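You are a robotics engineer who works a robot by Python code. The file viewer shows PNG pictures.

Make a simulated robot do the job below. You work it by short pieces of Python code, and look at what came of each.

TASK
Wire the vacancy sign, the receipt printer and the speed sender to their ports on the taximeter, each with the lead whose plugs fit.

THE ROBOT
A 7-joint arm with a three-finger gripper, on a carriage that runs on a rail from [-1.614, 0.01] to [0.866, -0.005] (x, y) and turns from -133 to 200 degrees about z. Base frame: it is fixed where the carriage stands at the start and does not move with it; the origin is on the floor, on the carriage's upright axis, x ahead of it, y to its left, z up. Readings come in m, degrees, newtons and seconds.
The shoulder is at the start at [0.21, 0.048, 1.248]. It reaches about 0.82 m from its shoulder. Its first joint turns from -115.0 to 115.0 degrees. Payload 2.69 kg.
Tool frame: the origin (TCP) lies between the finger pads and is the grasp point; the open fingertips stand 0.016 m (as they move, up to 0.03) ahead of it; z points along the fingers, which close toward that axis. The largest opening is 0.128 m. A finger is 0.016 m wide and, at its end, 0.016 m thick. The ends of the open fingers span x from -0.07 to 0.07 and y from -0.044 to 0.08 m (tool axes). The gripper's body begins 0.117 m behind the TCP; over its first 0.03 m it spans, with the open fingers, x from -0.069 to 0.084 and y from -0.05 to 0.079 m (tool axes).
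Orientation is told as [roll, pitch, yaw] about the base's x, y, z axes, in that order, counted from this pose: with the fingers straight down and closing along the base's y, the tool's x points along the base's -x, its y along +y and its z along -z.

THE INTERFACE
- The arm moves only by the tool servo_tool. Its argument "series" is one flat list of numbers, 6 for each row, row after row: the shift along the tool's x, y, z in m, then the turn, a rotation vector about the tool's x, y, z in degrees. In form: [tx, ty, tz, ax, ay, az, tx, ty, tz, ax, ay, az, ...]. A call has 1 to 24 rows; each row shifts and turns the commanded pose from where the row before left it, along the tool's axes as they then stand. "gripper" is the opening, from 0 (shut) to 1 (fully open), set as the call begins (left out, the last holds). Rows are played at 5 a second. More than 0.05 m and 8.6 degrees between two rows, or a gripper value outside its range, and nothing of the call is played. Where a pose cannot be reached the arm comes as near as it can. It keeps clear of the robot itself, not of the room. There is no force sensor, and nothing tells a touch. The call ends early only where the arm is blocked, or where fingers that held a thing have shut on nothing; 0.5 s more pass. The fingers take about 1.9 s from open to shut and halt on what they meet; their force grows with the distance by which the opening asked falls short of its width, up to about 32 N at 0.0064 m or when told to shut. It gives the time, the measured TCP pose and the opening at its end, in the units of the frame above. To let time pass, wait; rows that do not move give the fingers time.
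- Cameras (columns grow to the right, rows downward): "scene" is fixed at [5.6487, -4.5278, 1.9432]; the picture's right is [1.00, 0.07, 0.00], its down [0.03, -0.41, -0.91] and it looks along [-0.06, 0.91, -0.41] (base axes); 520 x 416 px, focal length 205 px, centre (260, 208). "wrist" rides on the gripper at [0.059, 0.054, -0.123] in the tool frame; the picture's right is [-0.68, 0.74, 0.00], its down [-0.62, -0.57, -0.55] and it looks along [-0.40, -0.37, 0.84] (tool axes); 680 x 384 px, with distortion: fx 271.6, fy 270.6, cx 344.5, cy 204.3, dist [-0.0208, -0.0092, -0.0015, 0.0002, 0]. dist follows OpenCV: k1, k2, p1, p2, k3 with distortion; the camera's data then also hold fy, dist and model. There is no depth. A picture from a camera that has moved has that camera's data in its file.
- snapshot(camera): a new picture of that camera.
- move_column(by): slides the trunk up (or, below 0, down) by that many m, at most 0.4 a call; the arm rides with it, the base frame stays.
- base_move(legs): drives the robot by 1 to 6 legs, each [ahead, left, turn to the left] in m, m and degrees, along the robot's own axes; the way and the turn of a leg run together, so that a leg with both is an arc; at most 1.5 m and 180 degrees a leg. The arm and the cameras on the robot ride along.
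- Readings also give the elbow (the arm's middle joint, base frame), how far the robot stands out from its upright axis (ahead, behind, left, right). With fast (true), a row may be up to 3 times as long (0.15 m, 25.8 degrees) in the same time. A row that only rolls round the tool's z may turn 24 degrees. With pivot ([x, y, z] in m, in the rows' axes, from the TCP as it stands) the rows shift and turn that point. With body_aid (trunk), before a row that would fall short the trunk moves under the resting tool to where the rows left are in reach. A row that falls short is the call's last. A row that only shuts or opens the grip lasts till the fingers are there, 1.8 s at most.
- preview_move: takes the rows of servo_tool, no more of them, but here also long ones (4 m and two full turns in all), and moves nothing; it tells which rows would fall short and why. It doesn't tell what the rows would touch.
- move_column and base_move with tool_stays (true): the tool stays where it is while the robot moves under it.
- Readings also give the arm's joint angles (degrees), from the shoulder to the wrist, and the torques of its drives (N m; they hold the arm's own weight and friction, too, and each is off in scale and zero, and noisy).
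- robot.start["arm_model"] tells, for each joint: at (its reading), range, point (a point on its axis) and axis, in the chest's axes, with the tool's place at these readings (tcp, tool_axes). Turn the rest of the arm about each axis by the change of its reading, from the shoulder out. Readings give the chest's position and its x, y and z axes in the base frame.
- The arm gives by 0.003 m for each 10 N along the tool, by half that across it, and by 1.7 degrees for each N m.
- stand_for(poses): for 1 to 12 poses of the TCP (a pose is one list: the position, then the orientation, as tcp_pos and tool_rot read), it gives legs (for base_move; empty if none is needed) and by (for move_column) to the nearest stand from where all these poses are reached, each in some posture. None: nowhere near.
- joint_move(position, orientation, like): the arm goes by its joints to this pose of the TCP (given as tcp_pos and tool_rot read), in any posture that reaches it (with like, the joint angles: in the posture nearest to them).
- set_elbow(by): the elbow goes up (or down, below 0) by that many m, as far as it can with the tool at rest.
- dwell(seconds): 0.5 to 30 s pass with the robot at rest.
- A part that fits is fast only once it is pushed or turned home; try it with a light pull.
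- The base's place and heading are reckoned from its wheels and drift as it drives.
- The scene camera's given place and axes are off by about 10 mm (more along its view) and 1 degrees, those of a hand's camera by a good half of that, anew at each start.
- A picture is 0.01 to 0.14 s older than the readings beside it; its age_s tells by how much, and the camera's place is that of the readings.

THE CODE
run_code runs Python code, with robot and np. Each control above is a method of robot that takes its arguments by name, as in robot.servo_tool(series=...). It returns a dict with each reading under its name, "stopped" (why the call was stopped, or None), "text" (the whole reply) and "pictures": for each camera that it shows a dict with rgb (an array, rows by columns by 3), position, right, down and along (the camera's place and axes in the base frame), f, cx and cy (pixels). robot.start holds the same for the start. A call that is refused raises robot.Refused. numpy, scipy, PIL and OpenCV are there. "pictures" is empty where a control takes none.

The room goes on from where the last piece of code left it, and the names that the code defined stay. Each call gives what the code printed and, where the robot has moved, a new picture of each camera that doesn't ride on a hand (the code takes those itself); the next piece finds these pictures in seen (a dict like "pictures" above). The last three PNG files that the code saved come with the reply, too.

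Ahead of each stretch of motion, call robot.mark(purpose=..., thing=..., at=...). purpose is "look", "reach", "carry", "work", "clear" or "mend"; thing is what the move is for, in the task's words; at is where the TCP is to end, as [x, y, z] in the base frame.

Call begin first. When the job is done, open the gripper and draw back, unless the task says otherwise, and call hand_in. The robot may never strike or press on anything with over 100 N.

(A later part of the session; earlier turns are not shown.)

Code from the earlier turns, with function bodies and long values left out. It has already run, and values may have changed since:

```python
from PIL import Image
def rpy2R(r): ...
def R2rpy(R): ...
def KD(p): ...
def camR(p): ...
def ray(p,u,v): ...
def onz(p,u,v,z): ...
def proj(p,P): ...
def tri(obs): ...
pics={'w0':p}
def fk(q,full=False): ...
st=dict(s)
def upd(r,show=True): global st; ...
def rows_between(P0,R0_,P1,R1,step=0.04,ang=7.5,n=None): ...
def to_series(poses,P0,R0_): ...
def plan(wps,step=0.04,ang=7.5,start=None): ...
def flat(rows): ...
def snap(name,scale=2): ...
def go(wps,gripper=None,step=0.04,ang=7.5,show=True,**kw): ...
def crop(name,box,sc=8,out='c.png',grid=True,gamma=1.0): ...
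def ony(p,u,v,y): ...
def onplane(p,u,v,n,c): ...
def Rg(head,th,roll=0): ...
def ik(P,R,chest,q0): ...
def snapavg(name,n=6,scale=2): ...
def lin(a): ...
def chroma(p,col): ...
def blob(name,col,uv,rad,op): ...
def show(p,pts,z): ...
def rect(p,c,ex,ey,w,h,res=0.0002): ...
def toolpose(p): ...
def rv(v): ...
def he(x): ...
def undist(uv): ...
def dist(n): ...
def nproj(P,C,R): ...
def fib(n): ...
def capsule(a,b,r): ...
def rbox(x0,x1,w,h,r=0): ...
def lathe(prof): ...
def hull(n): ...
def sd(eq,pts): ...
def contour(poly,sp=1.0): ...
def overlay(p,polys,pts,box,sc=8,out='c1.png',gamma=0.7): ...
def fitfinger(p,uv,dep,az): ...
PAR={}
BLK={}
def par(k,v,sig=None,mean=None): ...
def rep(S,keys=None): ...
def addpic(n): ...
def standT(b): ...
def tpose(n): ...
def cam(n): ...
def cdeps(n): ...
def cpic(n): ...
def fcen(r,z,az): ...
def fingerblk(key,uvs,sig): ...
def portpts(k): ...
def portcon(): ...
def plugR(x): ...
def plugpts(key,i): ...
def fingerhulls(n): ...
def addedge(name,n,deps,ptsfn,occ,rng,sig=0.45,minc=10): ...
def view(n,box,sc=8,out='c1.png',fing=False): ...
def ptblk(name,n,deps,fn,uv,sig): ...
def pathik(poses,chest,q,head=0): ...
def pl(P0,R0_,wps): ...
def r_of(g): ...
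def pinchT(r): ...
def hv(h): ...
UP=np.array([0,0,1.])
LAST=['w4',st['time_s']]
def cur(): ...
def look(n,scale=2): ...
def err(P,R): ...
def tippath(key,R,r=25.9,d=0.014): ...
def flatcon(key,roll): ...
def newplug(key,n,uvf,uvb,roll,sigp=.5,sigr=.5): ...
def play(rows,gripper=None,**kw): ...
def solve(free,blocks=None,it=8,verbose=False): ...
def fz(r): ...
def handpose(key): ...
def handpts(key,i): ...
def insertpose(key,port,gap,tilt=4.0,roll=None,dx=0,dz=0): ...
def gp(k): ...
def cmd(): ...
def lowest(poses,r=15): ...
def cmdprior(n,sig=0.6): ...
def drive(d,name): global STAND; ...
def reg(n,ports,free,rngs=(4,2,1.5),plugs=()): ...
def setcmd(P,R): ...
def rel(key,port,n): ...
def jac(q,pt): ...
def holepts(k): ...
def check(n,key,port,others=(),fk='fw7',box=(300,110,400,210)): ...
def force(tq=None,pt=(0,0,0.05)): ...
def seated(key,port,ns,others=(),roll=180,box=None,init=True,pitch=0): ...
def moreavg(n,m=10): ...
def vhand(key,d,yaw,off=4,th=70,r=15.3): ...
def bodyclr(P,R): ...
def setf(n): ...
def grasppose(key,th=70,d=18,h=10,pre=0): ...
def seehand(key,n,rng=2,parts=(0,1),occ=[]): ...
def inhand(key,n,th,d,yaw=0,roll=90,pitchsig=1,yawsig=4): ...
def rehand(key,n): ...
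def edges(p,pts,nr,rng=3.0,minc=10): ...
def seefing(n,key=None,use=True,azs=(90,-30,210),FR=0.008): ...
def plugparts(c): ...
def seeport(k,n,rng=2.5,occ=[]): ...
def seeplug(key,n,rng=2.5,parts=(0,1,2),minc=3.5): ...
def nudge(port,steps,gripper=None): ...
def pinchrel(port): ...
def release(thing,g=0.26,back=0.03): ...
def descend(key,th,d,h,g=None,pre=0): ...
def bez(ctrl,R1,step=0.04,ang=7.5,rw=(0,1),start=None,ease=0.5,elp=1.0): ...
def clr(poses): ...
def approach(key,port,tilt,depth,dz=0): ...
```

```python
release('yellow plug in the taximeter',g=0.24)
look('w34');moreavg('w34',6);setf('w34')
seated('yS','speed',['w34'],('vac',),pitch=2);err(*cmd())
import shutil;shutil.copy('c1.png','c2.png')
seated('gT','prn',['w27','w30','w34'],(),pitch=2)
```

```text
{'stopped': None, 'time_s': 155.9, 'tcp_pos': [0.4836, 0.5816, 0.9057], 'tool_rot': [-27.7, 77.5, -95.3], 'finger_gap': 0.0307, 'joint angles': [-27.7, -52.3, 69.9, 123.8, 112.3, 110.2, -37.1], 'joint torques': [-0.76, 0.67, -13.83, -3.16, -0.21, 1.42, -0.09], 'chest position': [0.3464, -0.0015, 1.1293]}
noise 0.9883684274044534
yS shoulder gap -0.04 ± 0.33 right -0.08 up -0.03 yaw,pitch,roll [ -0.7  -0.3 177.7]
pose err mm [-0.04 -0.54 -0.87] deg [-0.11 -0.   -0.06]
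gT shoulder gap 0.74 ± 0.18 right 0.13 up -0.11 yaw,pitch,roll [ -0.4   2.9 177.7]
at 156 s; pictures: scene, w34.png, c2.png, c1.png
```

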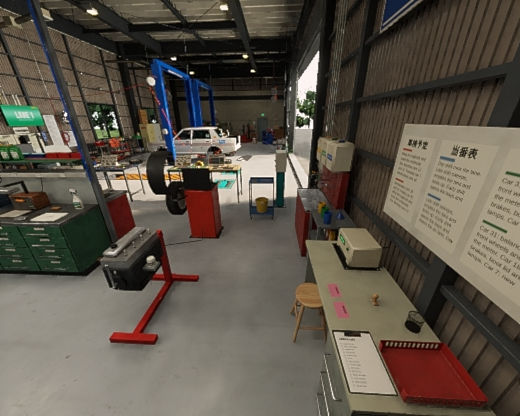

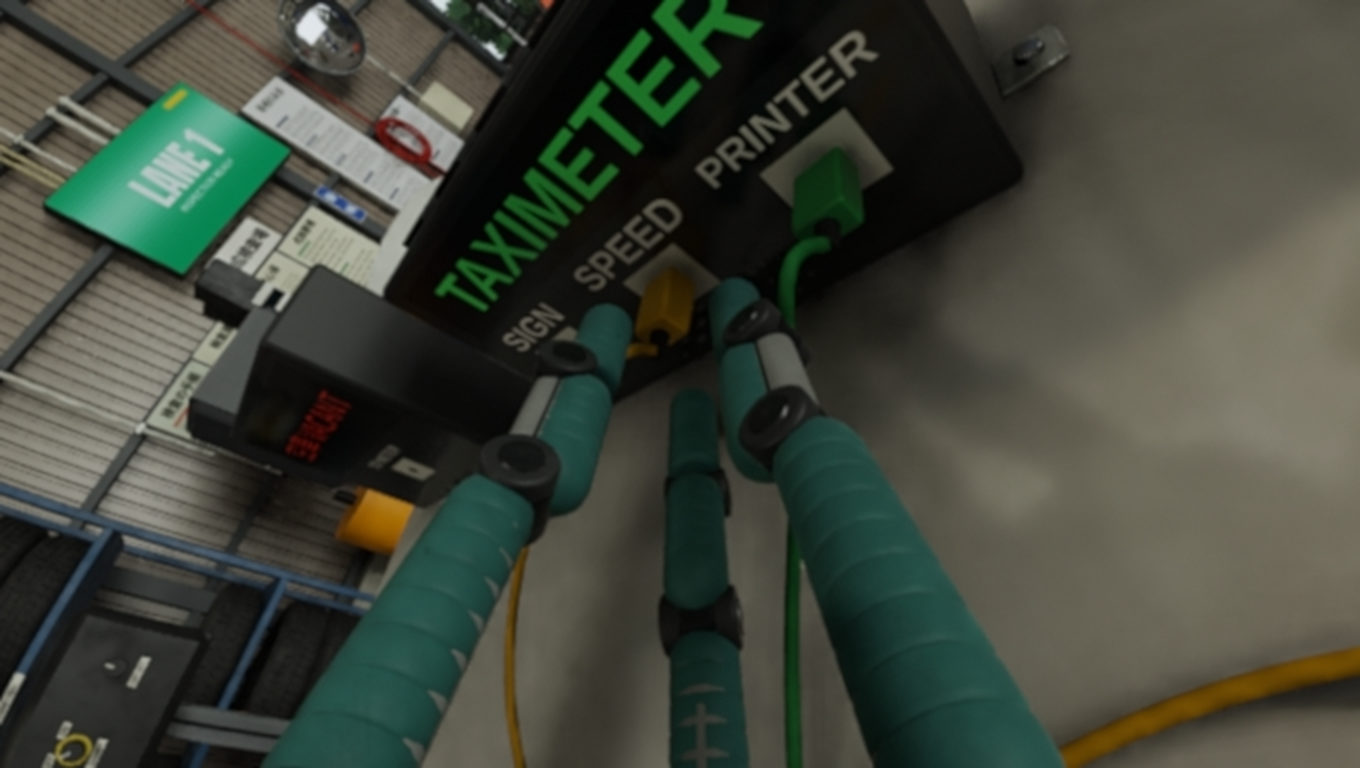

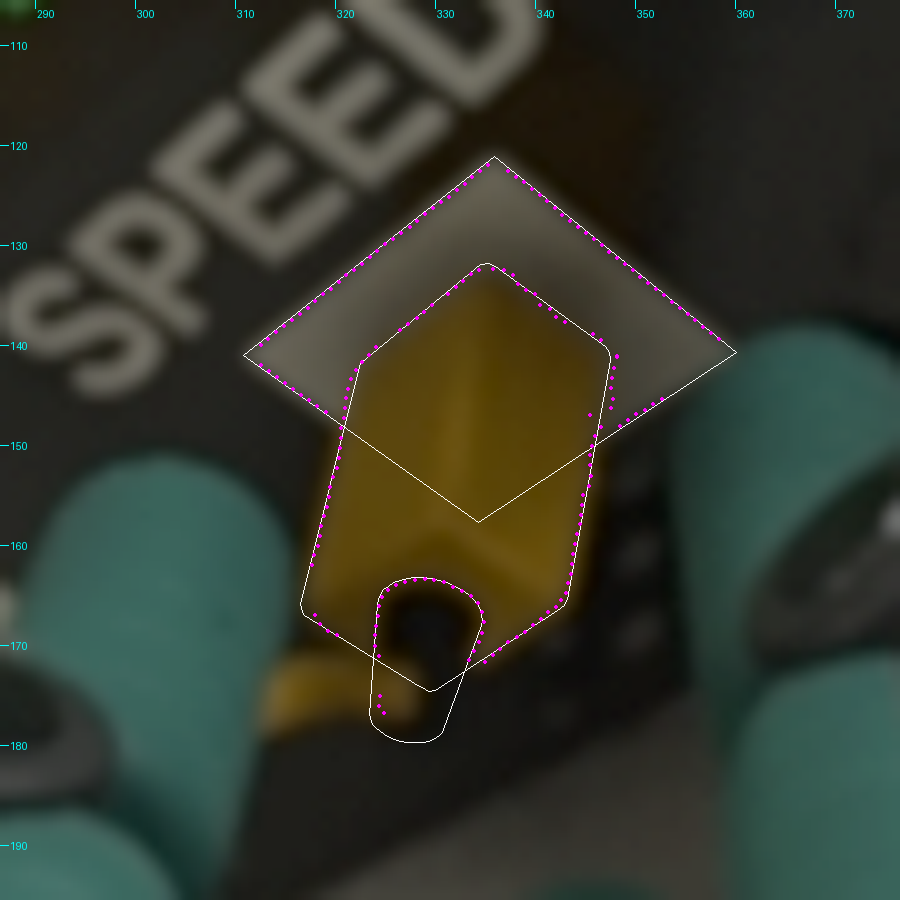

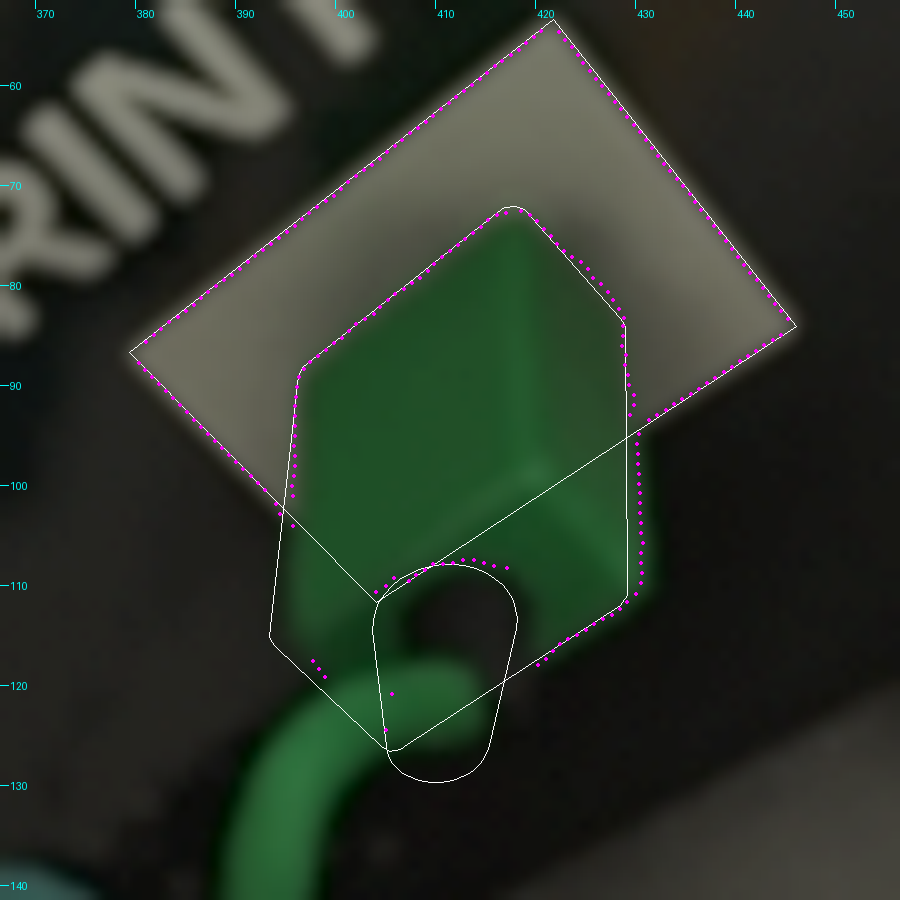

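```python
def drop(pre):
    for k in [k for k in BLK if k.startswith(pre)]: del BLK[k]
for n in ('w27','w30','w34'): drop('gT|');seated('gT','prn',[n],(),pitch=1)
Pg,R,_=grasppose('y2',th=68,d=23.5,h=11.8);f,l=hv(PAR['y2'][3]);P=Pg-0.02*f+0.028*UP
print('lobes',[np.round(Pg+R@[x,-.05,-.117],3) for x in (-.045,.045)],[np.round(Pg+R@fcen(24,z,-30),3) for z in (26,-5,-50)])
P0,Ra=cmd()
rows,poses=bez([P0-Ra[:,2]*0.05+[0,0,0.08],P+[0.14,0.04,0.09],P],R,rw=(0.04,0.98),ang=8.5,step=0.049,ease=0.3,elp=.7)
print(len(rows),clr(poses),[a for a,b in lowest(poses,24)]);print(robot.preview_move(series=flat(rows[:24]))['text'])
```

```text
gT shoulder gap 0.45 ± 0.33 right -0.18 up -0.05 yaw,pitch,roll [ -1.    2.6 176.1]
gT shoulder gap 0.34 ± 0.38 right -0.10 up -0.26 yaw,pitch,roll [ -0.6   2.9 178.5]
gT shoulder gap -0.03 ± 0.35 right -0.04 up -0.44 yaw,pitch,roll [  1.9   1.7 178.2]
lobes [array([0.295, 0.424, 0.877]), array([0.33 , 0.342, 0.877])] [array([0.186, 0.305, 0.858]), array([0.212, 0.317, 0.87 ]), array([0.251, 0.334, 0.887])]
22 [23, 33, 41, 50, 58, 65, 71, 77, 82, 85, 88, 90, 90, 90, 88, 85, 82, 78, 73, 67, 62, 54] [33, 41, 49, 56, 63, 70, 75, 79, 83, 85, 86, 85, 84, 81, 77, 72, 66, 59, 51, 44, 36, 28]
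every row is in reach
at 156 s; pictures: scene, c1.png
```

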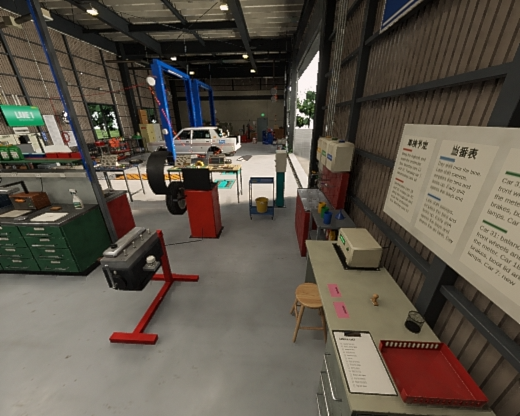

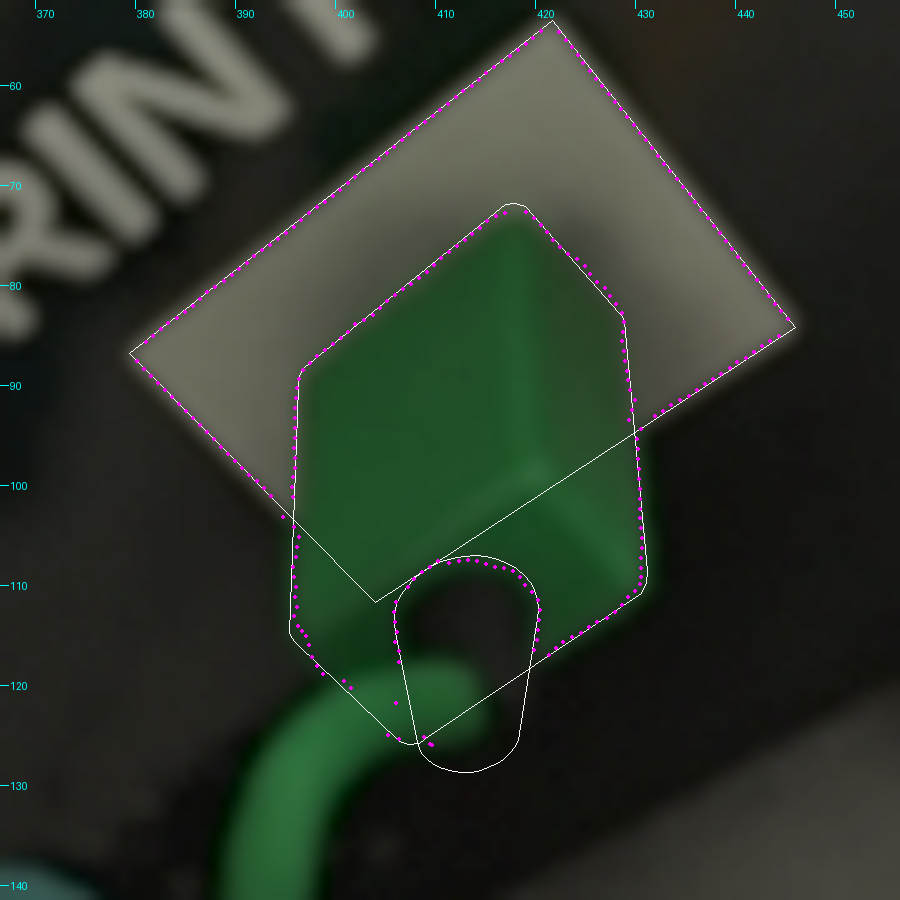

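```python
robot.mark(purpose='reach',thing='yellow lead, second plug',at=[float(a) for a in Pg])
play(rows,gripper=0.21)
look('w35');setf('w35');cmdprior('w35');err(*cmd())
par('y2b',PAR['y2'],[5,5,5,6,.3,1]);flatcon('y2b',90)
for rng in (4,2.5,1.5): seeplug('y2b','w35',rng);S=solve(['y2b'])
rep(S);print(PAR['y2'].round(1));view('w35',(270,110,380,220),8,'c1.png')
```

```text
{'stopped': None, 'time_s': 160.8, 'tcp_pos': [0.215, 0.3395, 0.9064], 'tool_rot': [68.1, 0.0, 113.6], 'finger_gap': 0.0269, 'joint angles': [-31.9, -71.3, 61.9, 100.8, 48.6, 85.7, -97.0], 'joint torques': [-0.16, 0.3, -14.65, -3.39, 0.78, 1.65, -0.06], 'chest position': [0.3462, -0.0015, 1.1198]}
noise 2.2605683731852335
pose err mm [ 0.09 -0.44 -0.18] deg [-0.05 -0.04  0.13]
y2b [154.45, 315.25, 858.88, 204.1, -0.22, 89.51] ± [0.4, 0.1, 0.3, 0.33, 0.28, 0.86]
[ 1.555e+02  3.148e+02  8.591e+02  2.035e+02 -3.000e-01  8.970e+01]
at 161 s; pictures: scene, w35.png, c1.png
```

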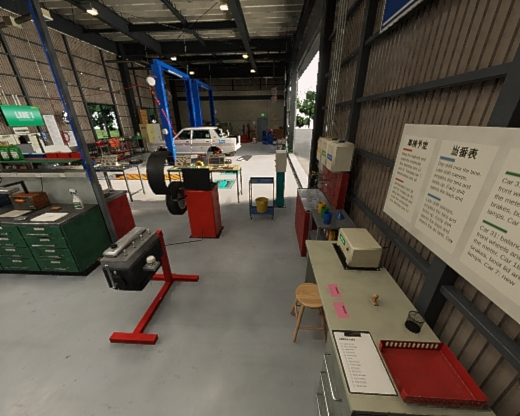

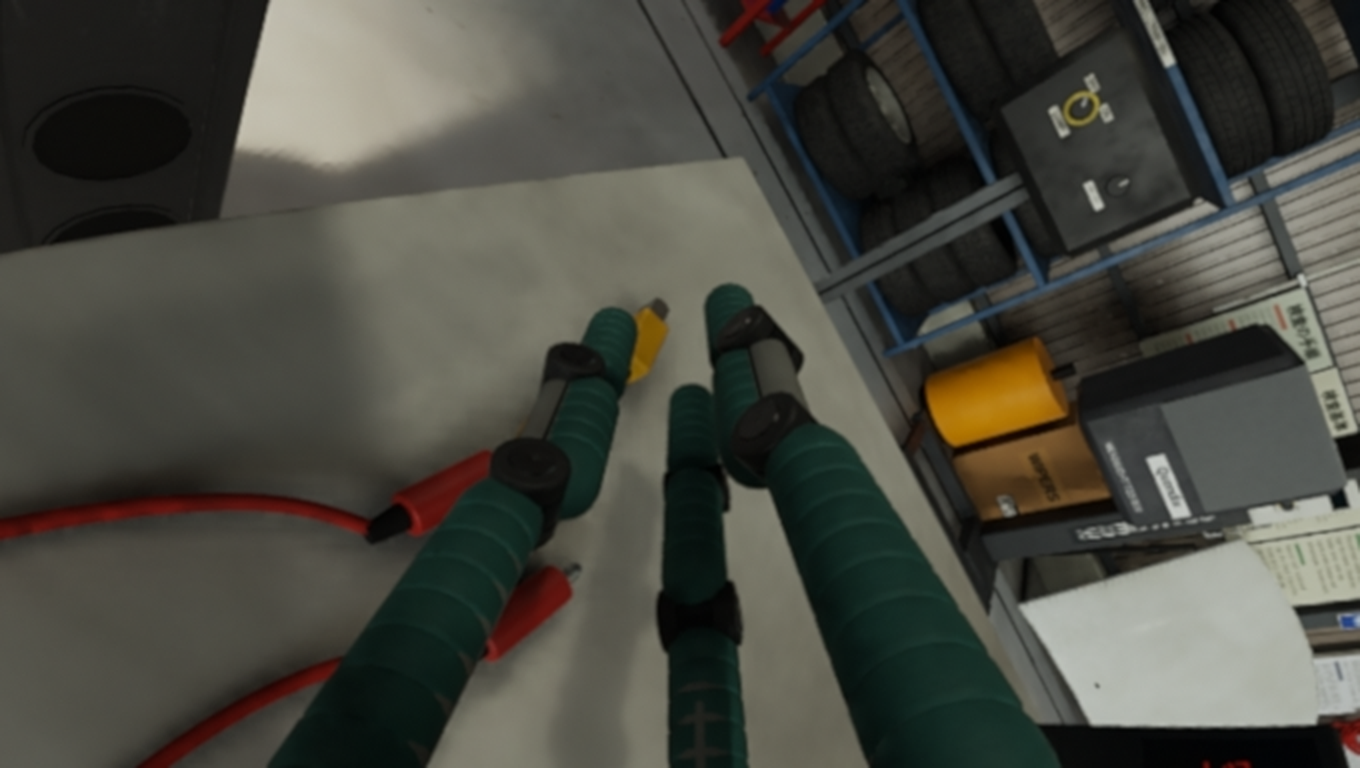

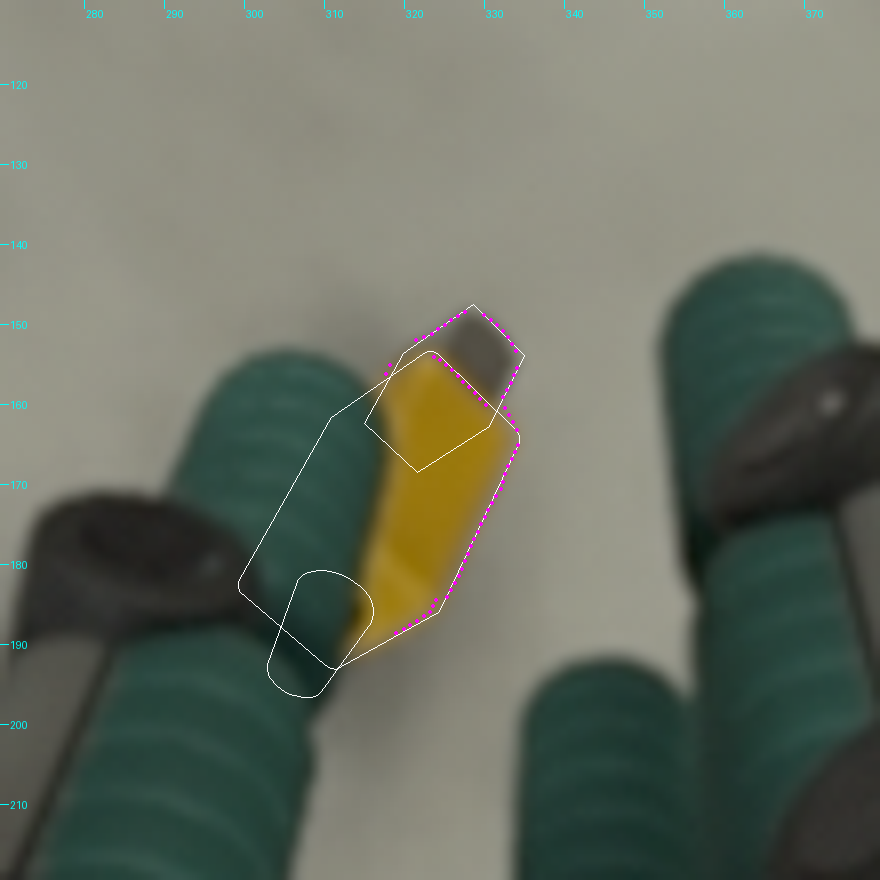

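```python
P,R=descend('y2b',68,23.6,11.8)
play([[0]*6],gripper=0.0)
look('w36',0);setf('w36');cmdprior('w36');err(*cmd());err(P,R)
inhand('yB','w36',68,24.3,0,yawsig=1);view('w36',(300,130,380,210),11,'c1.png',True)
PAR['yB'][5]=89
P,R=insertpose('yB','spd',110,tilt=16,dz=55,dx=-200);P0=cmd()[0]
rows,poses=bez([P0+[-0.01,0.02,0.14],P0+[0.05,0.20,0.16],P+[-0.25,-0.02,0.05],P],R,rw=(0.03,1),ang=8.5,step=0.045,ease=.3,elp=2)
print(len(rows),clr(poses),[np.round(a,2).tolist() for a,b in poses]);t=robot.preview_move(series=flat(rows[:24]))['text'];print(t)
```

```text
{'stopped': None, 'time_s': 162.0, 'tcp_pos': [0.1947, 0.332, 0.8784], 'tool_rot': [68.2, 0.1, 114.2], 'finger_gap': 0.0269, 'joint angles': [-33.6, -72.8, 66.8, 99.2, 53.0, 83.9, -99.3], 'joint torques': [-0.5, 0.48, -14.82, -3.05, 0.6, 1.66, -0.05], 'chest position': [0.3461, -0.0014, 1.1198]}
{'stopped': None, 'time_s': 167.1, 'tcp_pos': [0.1952, 0.3339, 0.8796], 'tool_rot': [68.2, 0.1, 114.2], 'finger_gap': 0.0167, 'joint angles': [-33.5, -72.8, 66.7, 99.2, 52.9, 83.9, -99.3], 'joint torques': [-0.67, 0.39, -14.32, -3.51, 0.61, 1.73, -0.11], 'chest position': [0.3462, -0.0015, 1.1198]}
noise 4.705044854897142
pose err mm [ 0.17 -0.17 -0.06] deg [-0.13  0.02 -0.04]
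pose err mm [0.1  0.18 0.09] deg [-0.13  0.02 -0.04]
prior [24.3   0.   -3.19  0.    0.   90.  ]
yB [24.62, 0.0, -3.3, -0.15, -0.98, 89.73] ± [0.37, 0.15, 0.29, 0.22, 0.5, 0.86]
22 [44, 59, 74, 88, 100, 110, 119, 125, 130, 133, 134, 133, 131, 128, 124, 119, 113, 107, 100, 94, 88, 82] [[0.19, 0.34, 0.9], [0.19, 0.34, 0.92], [0.2, 0.35, 0.93], [0.2, 0.36, 0.95], [0.21, 0.38, 0.96], [0.22, 0.39, 0.98], [0.23, 0.4, 0.99], [0.25, 0.42, 1.0], [0.27, 0.43, 1.01], [0.3, 0.45, 1.01], [0.33, 0.46, 1.01], [0.36, 0.47, 1.02], [0.4, 0.47, 1.01], [0.44, 0.48, 1.01], [0.48, 0.48, 1.01], [0.53, 0.48, 1.0], [0.57, 0.48, 1.0], [0.61, 0.48, 0.99], [0.66, 0.48, 0.99], [0.7, 0.48, 0.98], [0.73, 0.49, 0.97], [0.77, 0.49, 0.97]]
every row is in reach
at 169 s; pictures: scene, c1.png
```

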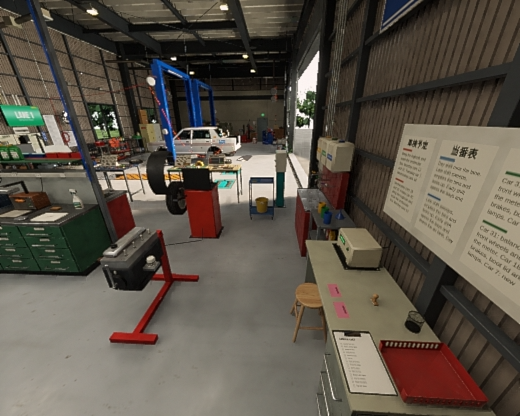

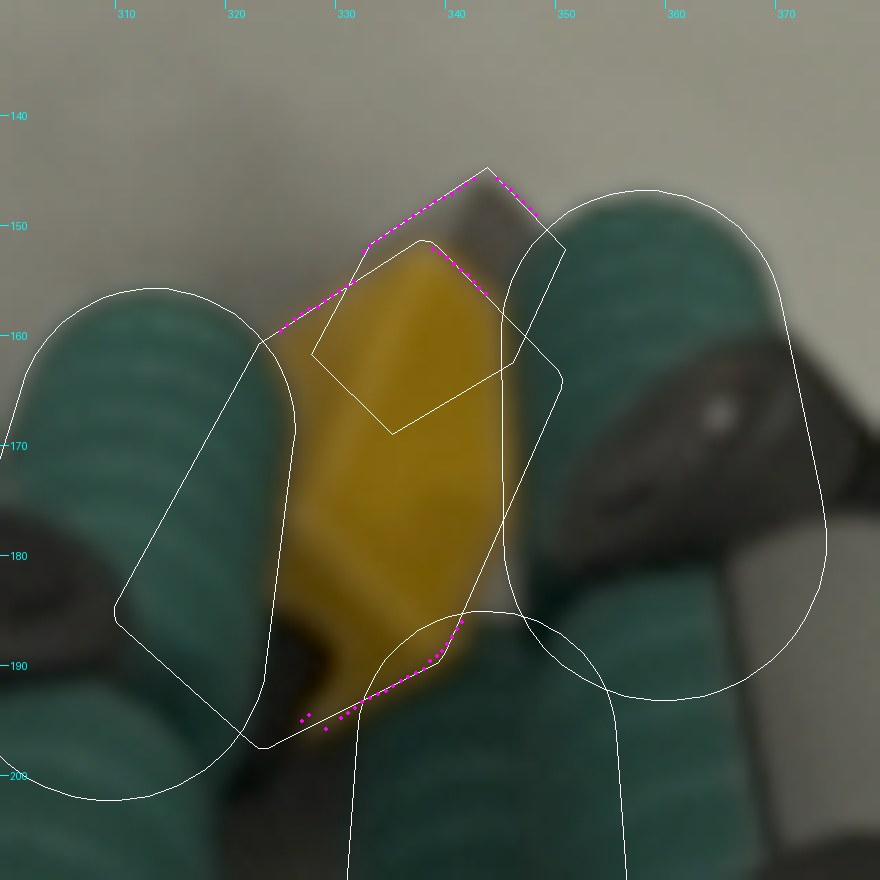

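```python
robot.mark(purpose='carry',thing='yellow lead, second plug, to the speed sender',at=[float(a) for a in insertpose('yB','spd',0,tilt=10)[0]])
play(rows)
look('w37');pics['w37']['fk']='fw36';err(*cmd())
```

```text
{'stopped': None, 'time_s': 173.8, 'tcp_pos': [0.7678, 0.4884, 0.9653], 'tool_rot': [-27.1, 74.2, -94.7], 'finger_gap': 0.0167, 'joint angles': [-9.2, -25.1, 59.0, 99.6, 69.8, 86.7, 4.1], 'joint torques': [-0.75, 0.16, -15.69, -4.54, 0.87, 1.75, -0.17], 'chest position': [0.346, -0.0016, 1.1198]}
noise 3.1502813549580226
pose err mm [-0.64  0.79 -1.53] deg [0.01 0.21 0.13]
at 175 s; pictures: scene, w37.png
```

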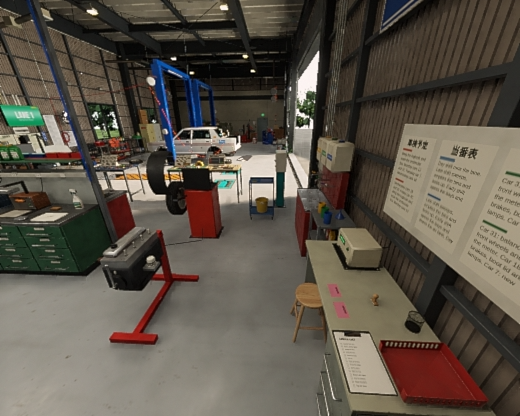

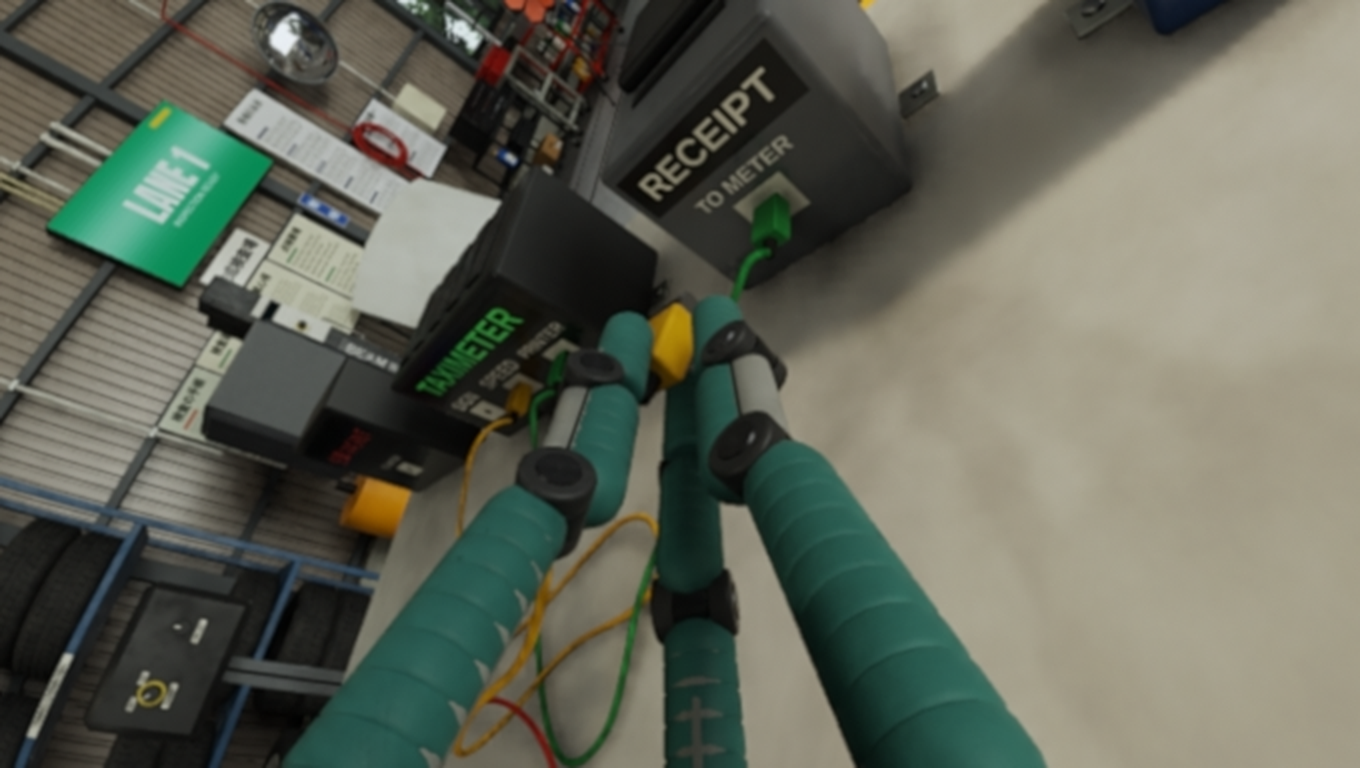

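```python
moreavg('w37',8)
drop('gS|');seated('gS','rec',['w37'],(),pitch=3)
crop('w37',(200,240,350,384),8,'c2.png',gamma=.8)
q=cpic('w37')
for z in (.853,.87): print([np.round(onz(q,*a,z)[:2],3).tolist() for a in [(229,375),(247,350),(277,383),(256,355),(271,339),(316,305),(325,260),(287,381)]])
```

```text
gS shoulder gap 1.05 ± 0.42 right 0.07 up -0.11 yaw,pitch,roll [1.000e-01 7.000e-01 1.774e+02]
[[0.411, 0.372], [0.453, 0.407], [0.55, 0.378], [0.484, 0.403], [0.516, 0.423], [0.605, 0.461], [0.611, 0.513], [0.571, 0.382]]
[[0.452, 0.375], [0.49, 0.407], [0.579, 0.38], [0.518, 0.403], [0.548, 0.422], [0.629, 0.456], [0.634, 0.504], [0.597, 0.384]]
at 179 s; pictures: c1.png, c2.png
```

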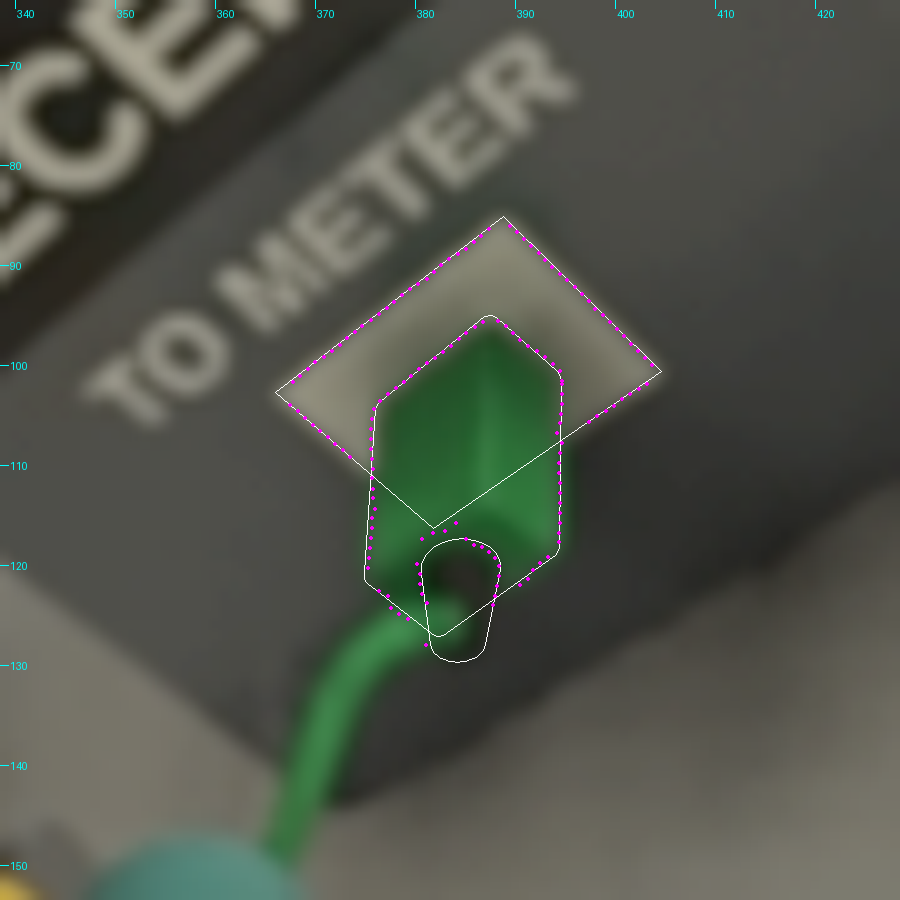

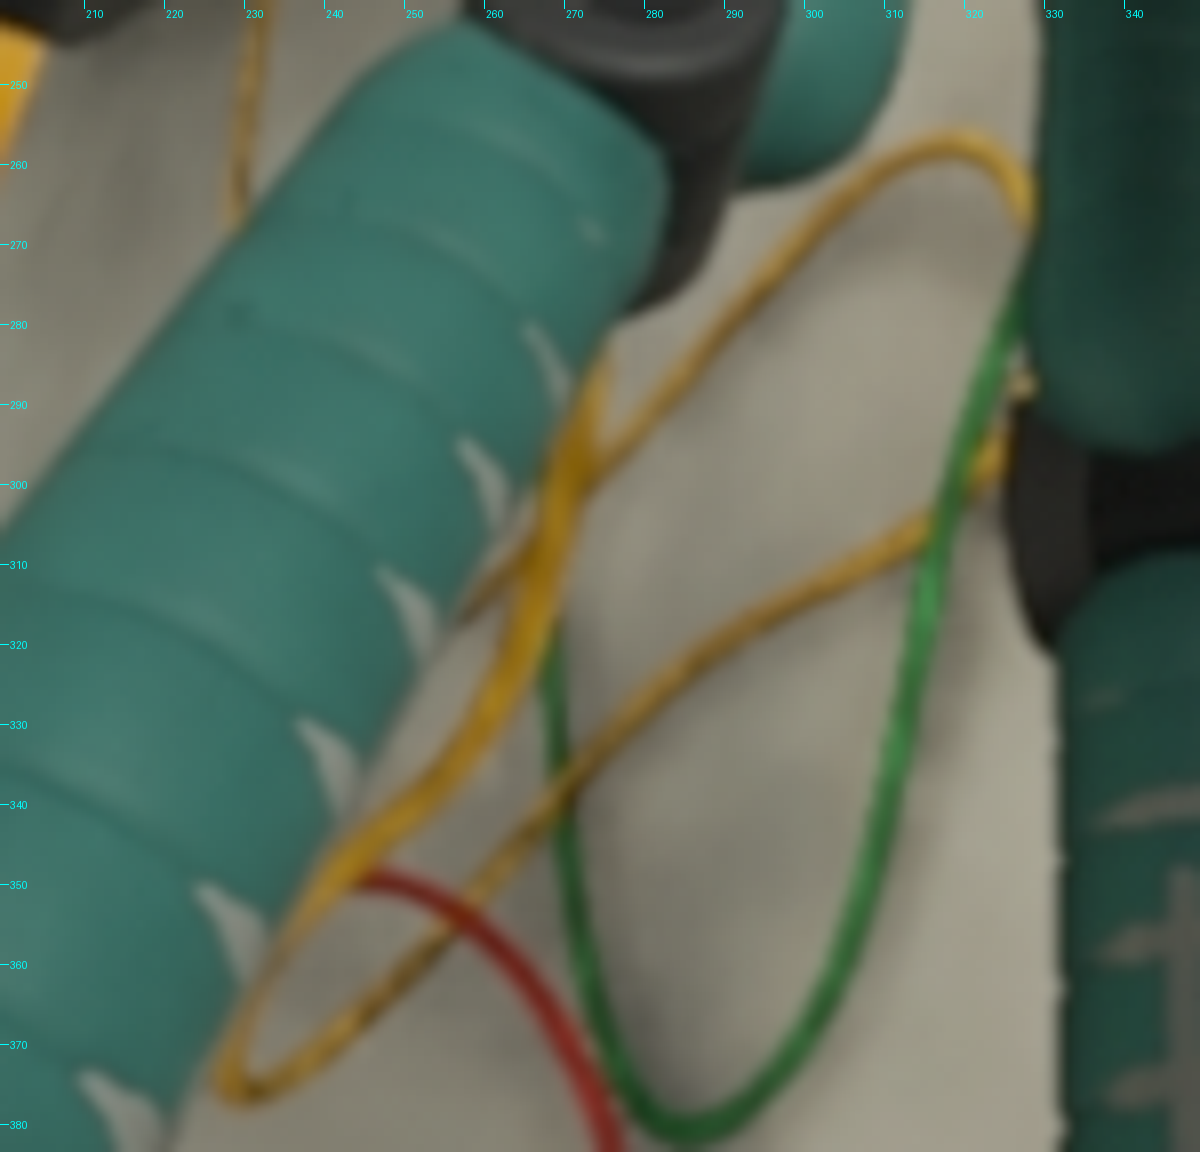

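```python
d37=cur()[0]-cmd()[0];r37=cur()[1]@cmd()[1].T
drive(0.20,'b2')
look('w38');pics['w38']['fk']='fw36';err(*cmd())
print(proj(cpic('w38'),[PAR['pspd'][:3]/1000,PAR['prec'][:3]/1000]))
```

```text
{'stopped': None, 'time_s': 182.8, 'tcp_pos': [0.9688, 0.4883, 0.9646], 'tool_rot': [-27.1, 74.3, -94.3], 'finger_gap': 0.0167, 'joint angles': [-9.2, -25.1, 59.1, 99.4, 69.6, 86.8, 4.1], 'joint torques': [-0.59, 0.93, -14.88, -5.56, 0.84, 1.92, -0.09], 'chest position': [0.5456, -0.0034, 1.1198]}
[0.5448, -0.0039, -0.0] [[1.0, 0.0015, -0.0002], [-0.0015, 1.0, 0.0], [0.0002, 0.0, 1.0]]
noise 3.0136426918888324
pose err mm [ 0.05  1.32 -2.35] deg [0.08 0.18 0.33]
[[389.91009442  97.64734774]
 [286.80019896 173.05825429]]
at 184 s; pictures: scene, w38.png
```

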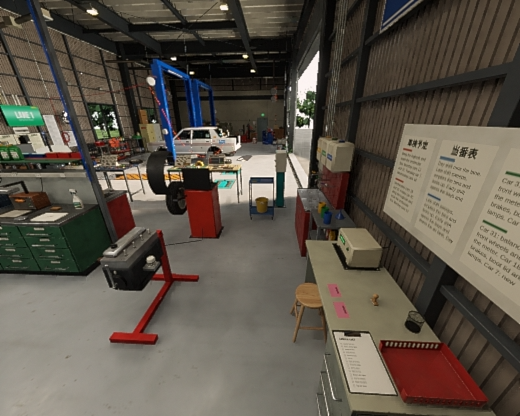

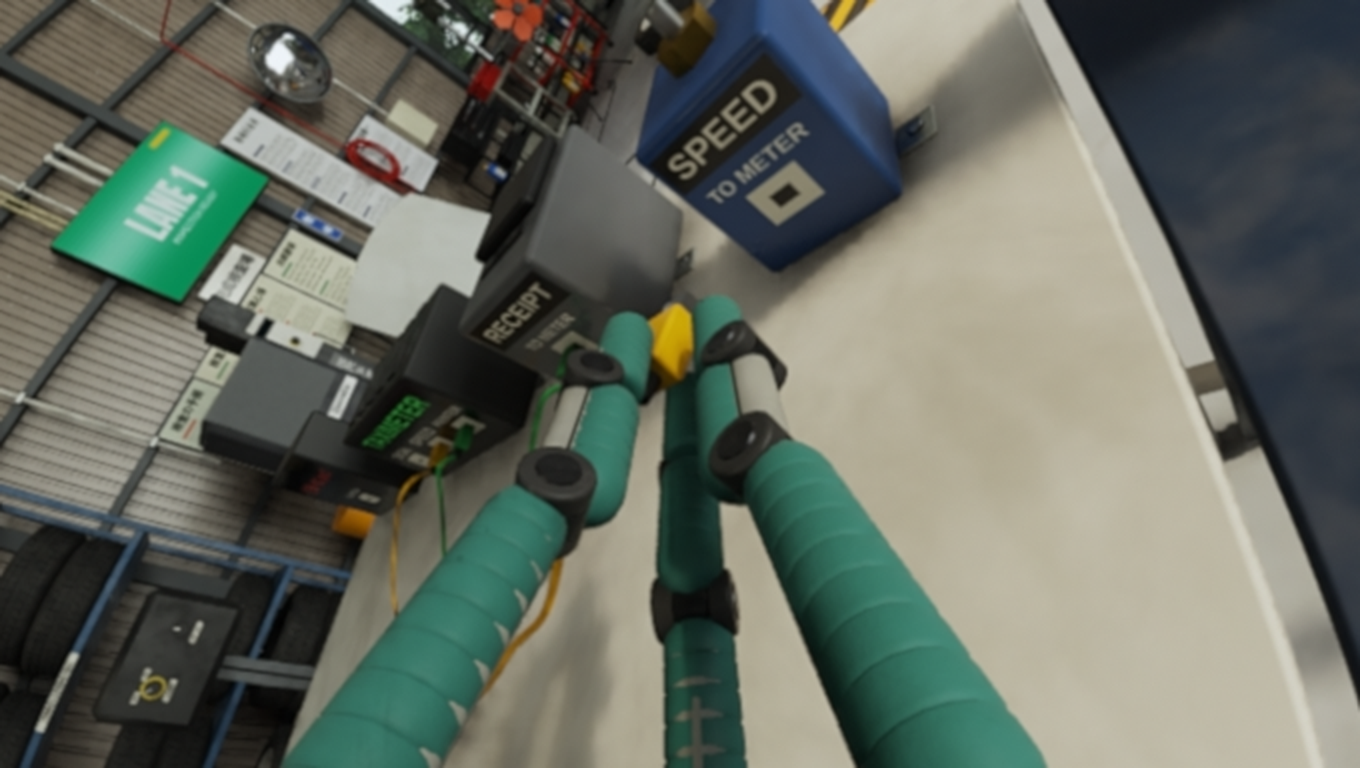

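```python
def occl(n,keys): C,R=cam(n);return [(hull(nproj(plugpts(k,i),C,R)),2.0) for k in keys for i in (0,2)]
ptblk('tmp','w38',['pspd'],lambda:PAR['pspd'][:3]/1000,(392.3,96.7),0.5);solve(['b2','pspd']);del BLK['tmp']
for rng in (3,2,1.5):
    for k in ('spd','rec','prn','sign','vac'): seeport(k,'w38',rng,occl('w38',['gS','gT','yS']))
    S=solve(['b2','vw38','pspd'])
rep(S);a,b=cur();setcmd(a-d37*0.5,r37.T@b);print(d37)
rehand('yB','w38');PAR['yB'][5]=89
P,R=insertpose('yB','spd',25,tilt=11.5,dz=1.5)
rows,poses=bez([P-[0,0.04,-0.005],P],R,rw=(0,.9),step=0.022,ang=3)
print(len(rows),clr(poses));print(robot.preview_move(series=flat(rows))['text']);print(P+R@[0,0,-.28])
print([np.round(onz(cpic('w0'),u/2,v/2,.85),2) for u,v in ((1235,490),(1230,620),(1340,420))])
view('w38',(160,60,430,270),5,'c1.png')
```

```text
b2 [-2.41, 1.41, 0.05, 0.04] ± [1.0, 0.91, 0.19, 0.09]
vw38 [-0.02, 0.04, 0.05, -0.04, -0.07, -0.03] ± [0.6, 0.59, 0.35, 0.09, 0.03, 0.08]
pspd [948.53, 652.14, 896.19, -0.35] ± [0.28, 0.18, 0.23, 0.06]
[-0.001049    0.00112699 -0.0018441 ]
yB [24.56, -0.21, -3.1, -0.48, -1.08, 87.69] ± [0.28, 0.14, 0.24, 0.3, 0.6, 0.82]
6 [67, 50, 34, 22, 14, 12]
every row is in reach
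[1.07724364 0.31727128 0.95586673]
[array([1.25, 0.47, 0.85]), array([1.55, 0.41, 0.85]), array([1.23, 0.6 , 0.85])]
at 186 s; pictures: scene, c1.png
```

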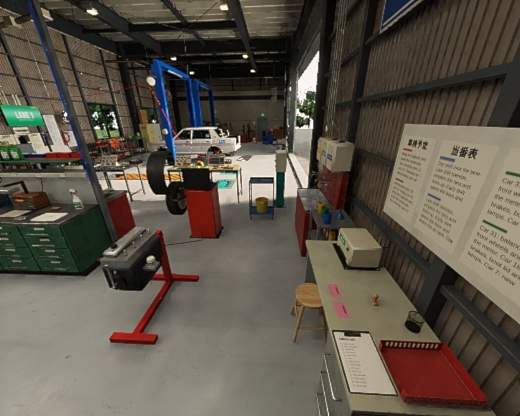

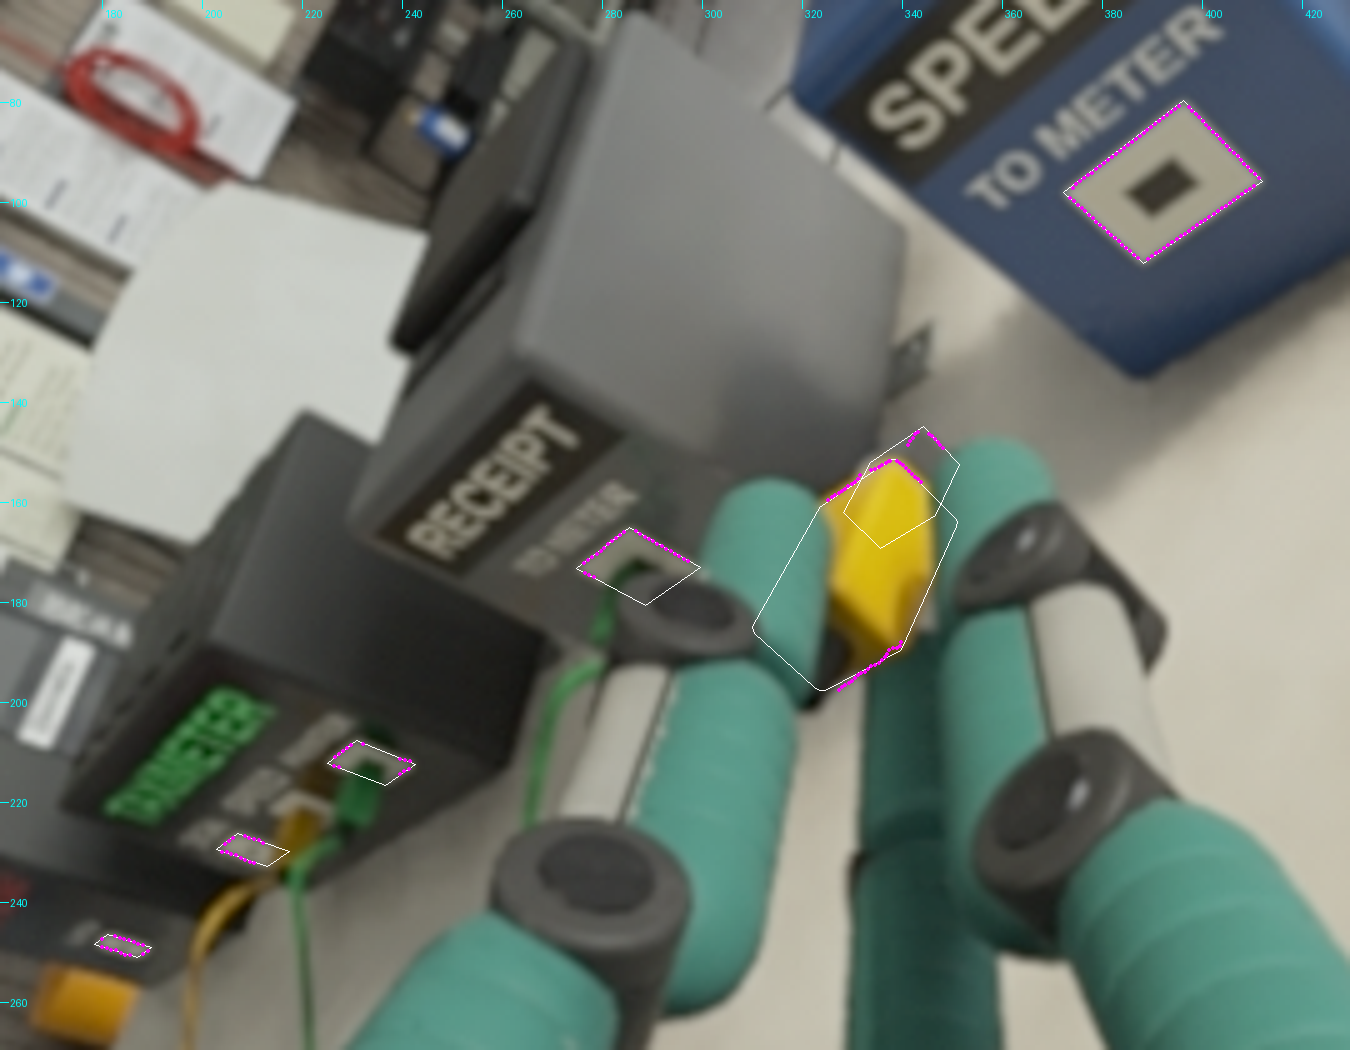

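```python
play(rows)
check('w39','yB','spd',(),fk='fw36',box=(295,95,400,200))
Image.fromarray(pics['w39']['rgb']).resize((1360,768),Image.LANCZOS).save('w39.png')
rehand('yB','w39');rel('yB','spd','w39');PAR['yB'][5]=89
```

```text
{'stopped': None, 'time_s': 189.7, 'tcp_pos': [0.97, 0.5711, 0.9088], 'tool_rot': [-29.8, 78.7, -97.3], 'finger_gap': 0.0167, 'joint angles': [-18.3, -21.5, 76.8, 77.2, 75.3, 87.9, 5.9], 'joint torques': [-0.71, 1.01, -16.07, -5.98, 0.96, 1.74, -0.12], 'chest position': [0.5457, -0.0036, 1.1198]}
noise 2.210831023519988
vw39 [0.17, -1.12, 0.53, -0.07, 0.01, -0.02] ± [0.23, 0.32, 0.19, 0.09, 0.09, 0.09]
pose err mm [-0.92  0.    1.01] deg [-0.31  0.42 -0.01]
tip right/depth/up [ -0.99 -25.06   2.36] yaw,pitch,roll [ 1.000e-01  1.180e+01 -1.796e+02]
yB [24.34, -0.05, -2.82, 0.03, -1.47, 88.04] ± [0.27, 0.14, 0.23, 0.32, 0.55, 0.8]
tip right/depth/up [ -0.61 -25.21   2.66] yaw,pitch,roll [ -0.3  11.3 179.4]
at 191 s; pictures: scene, c1.png, w39.png
```

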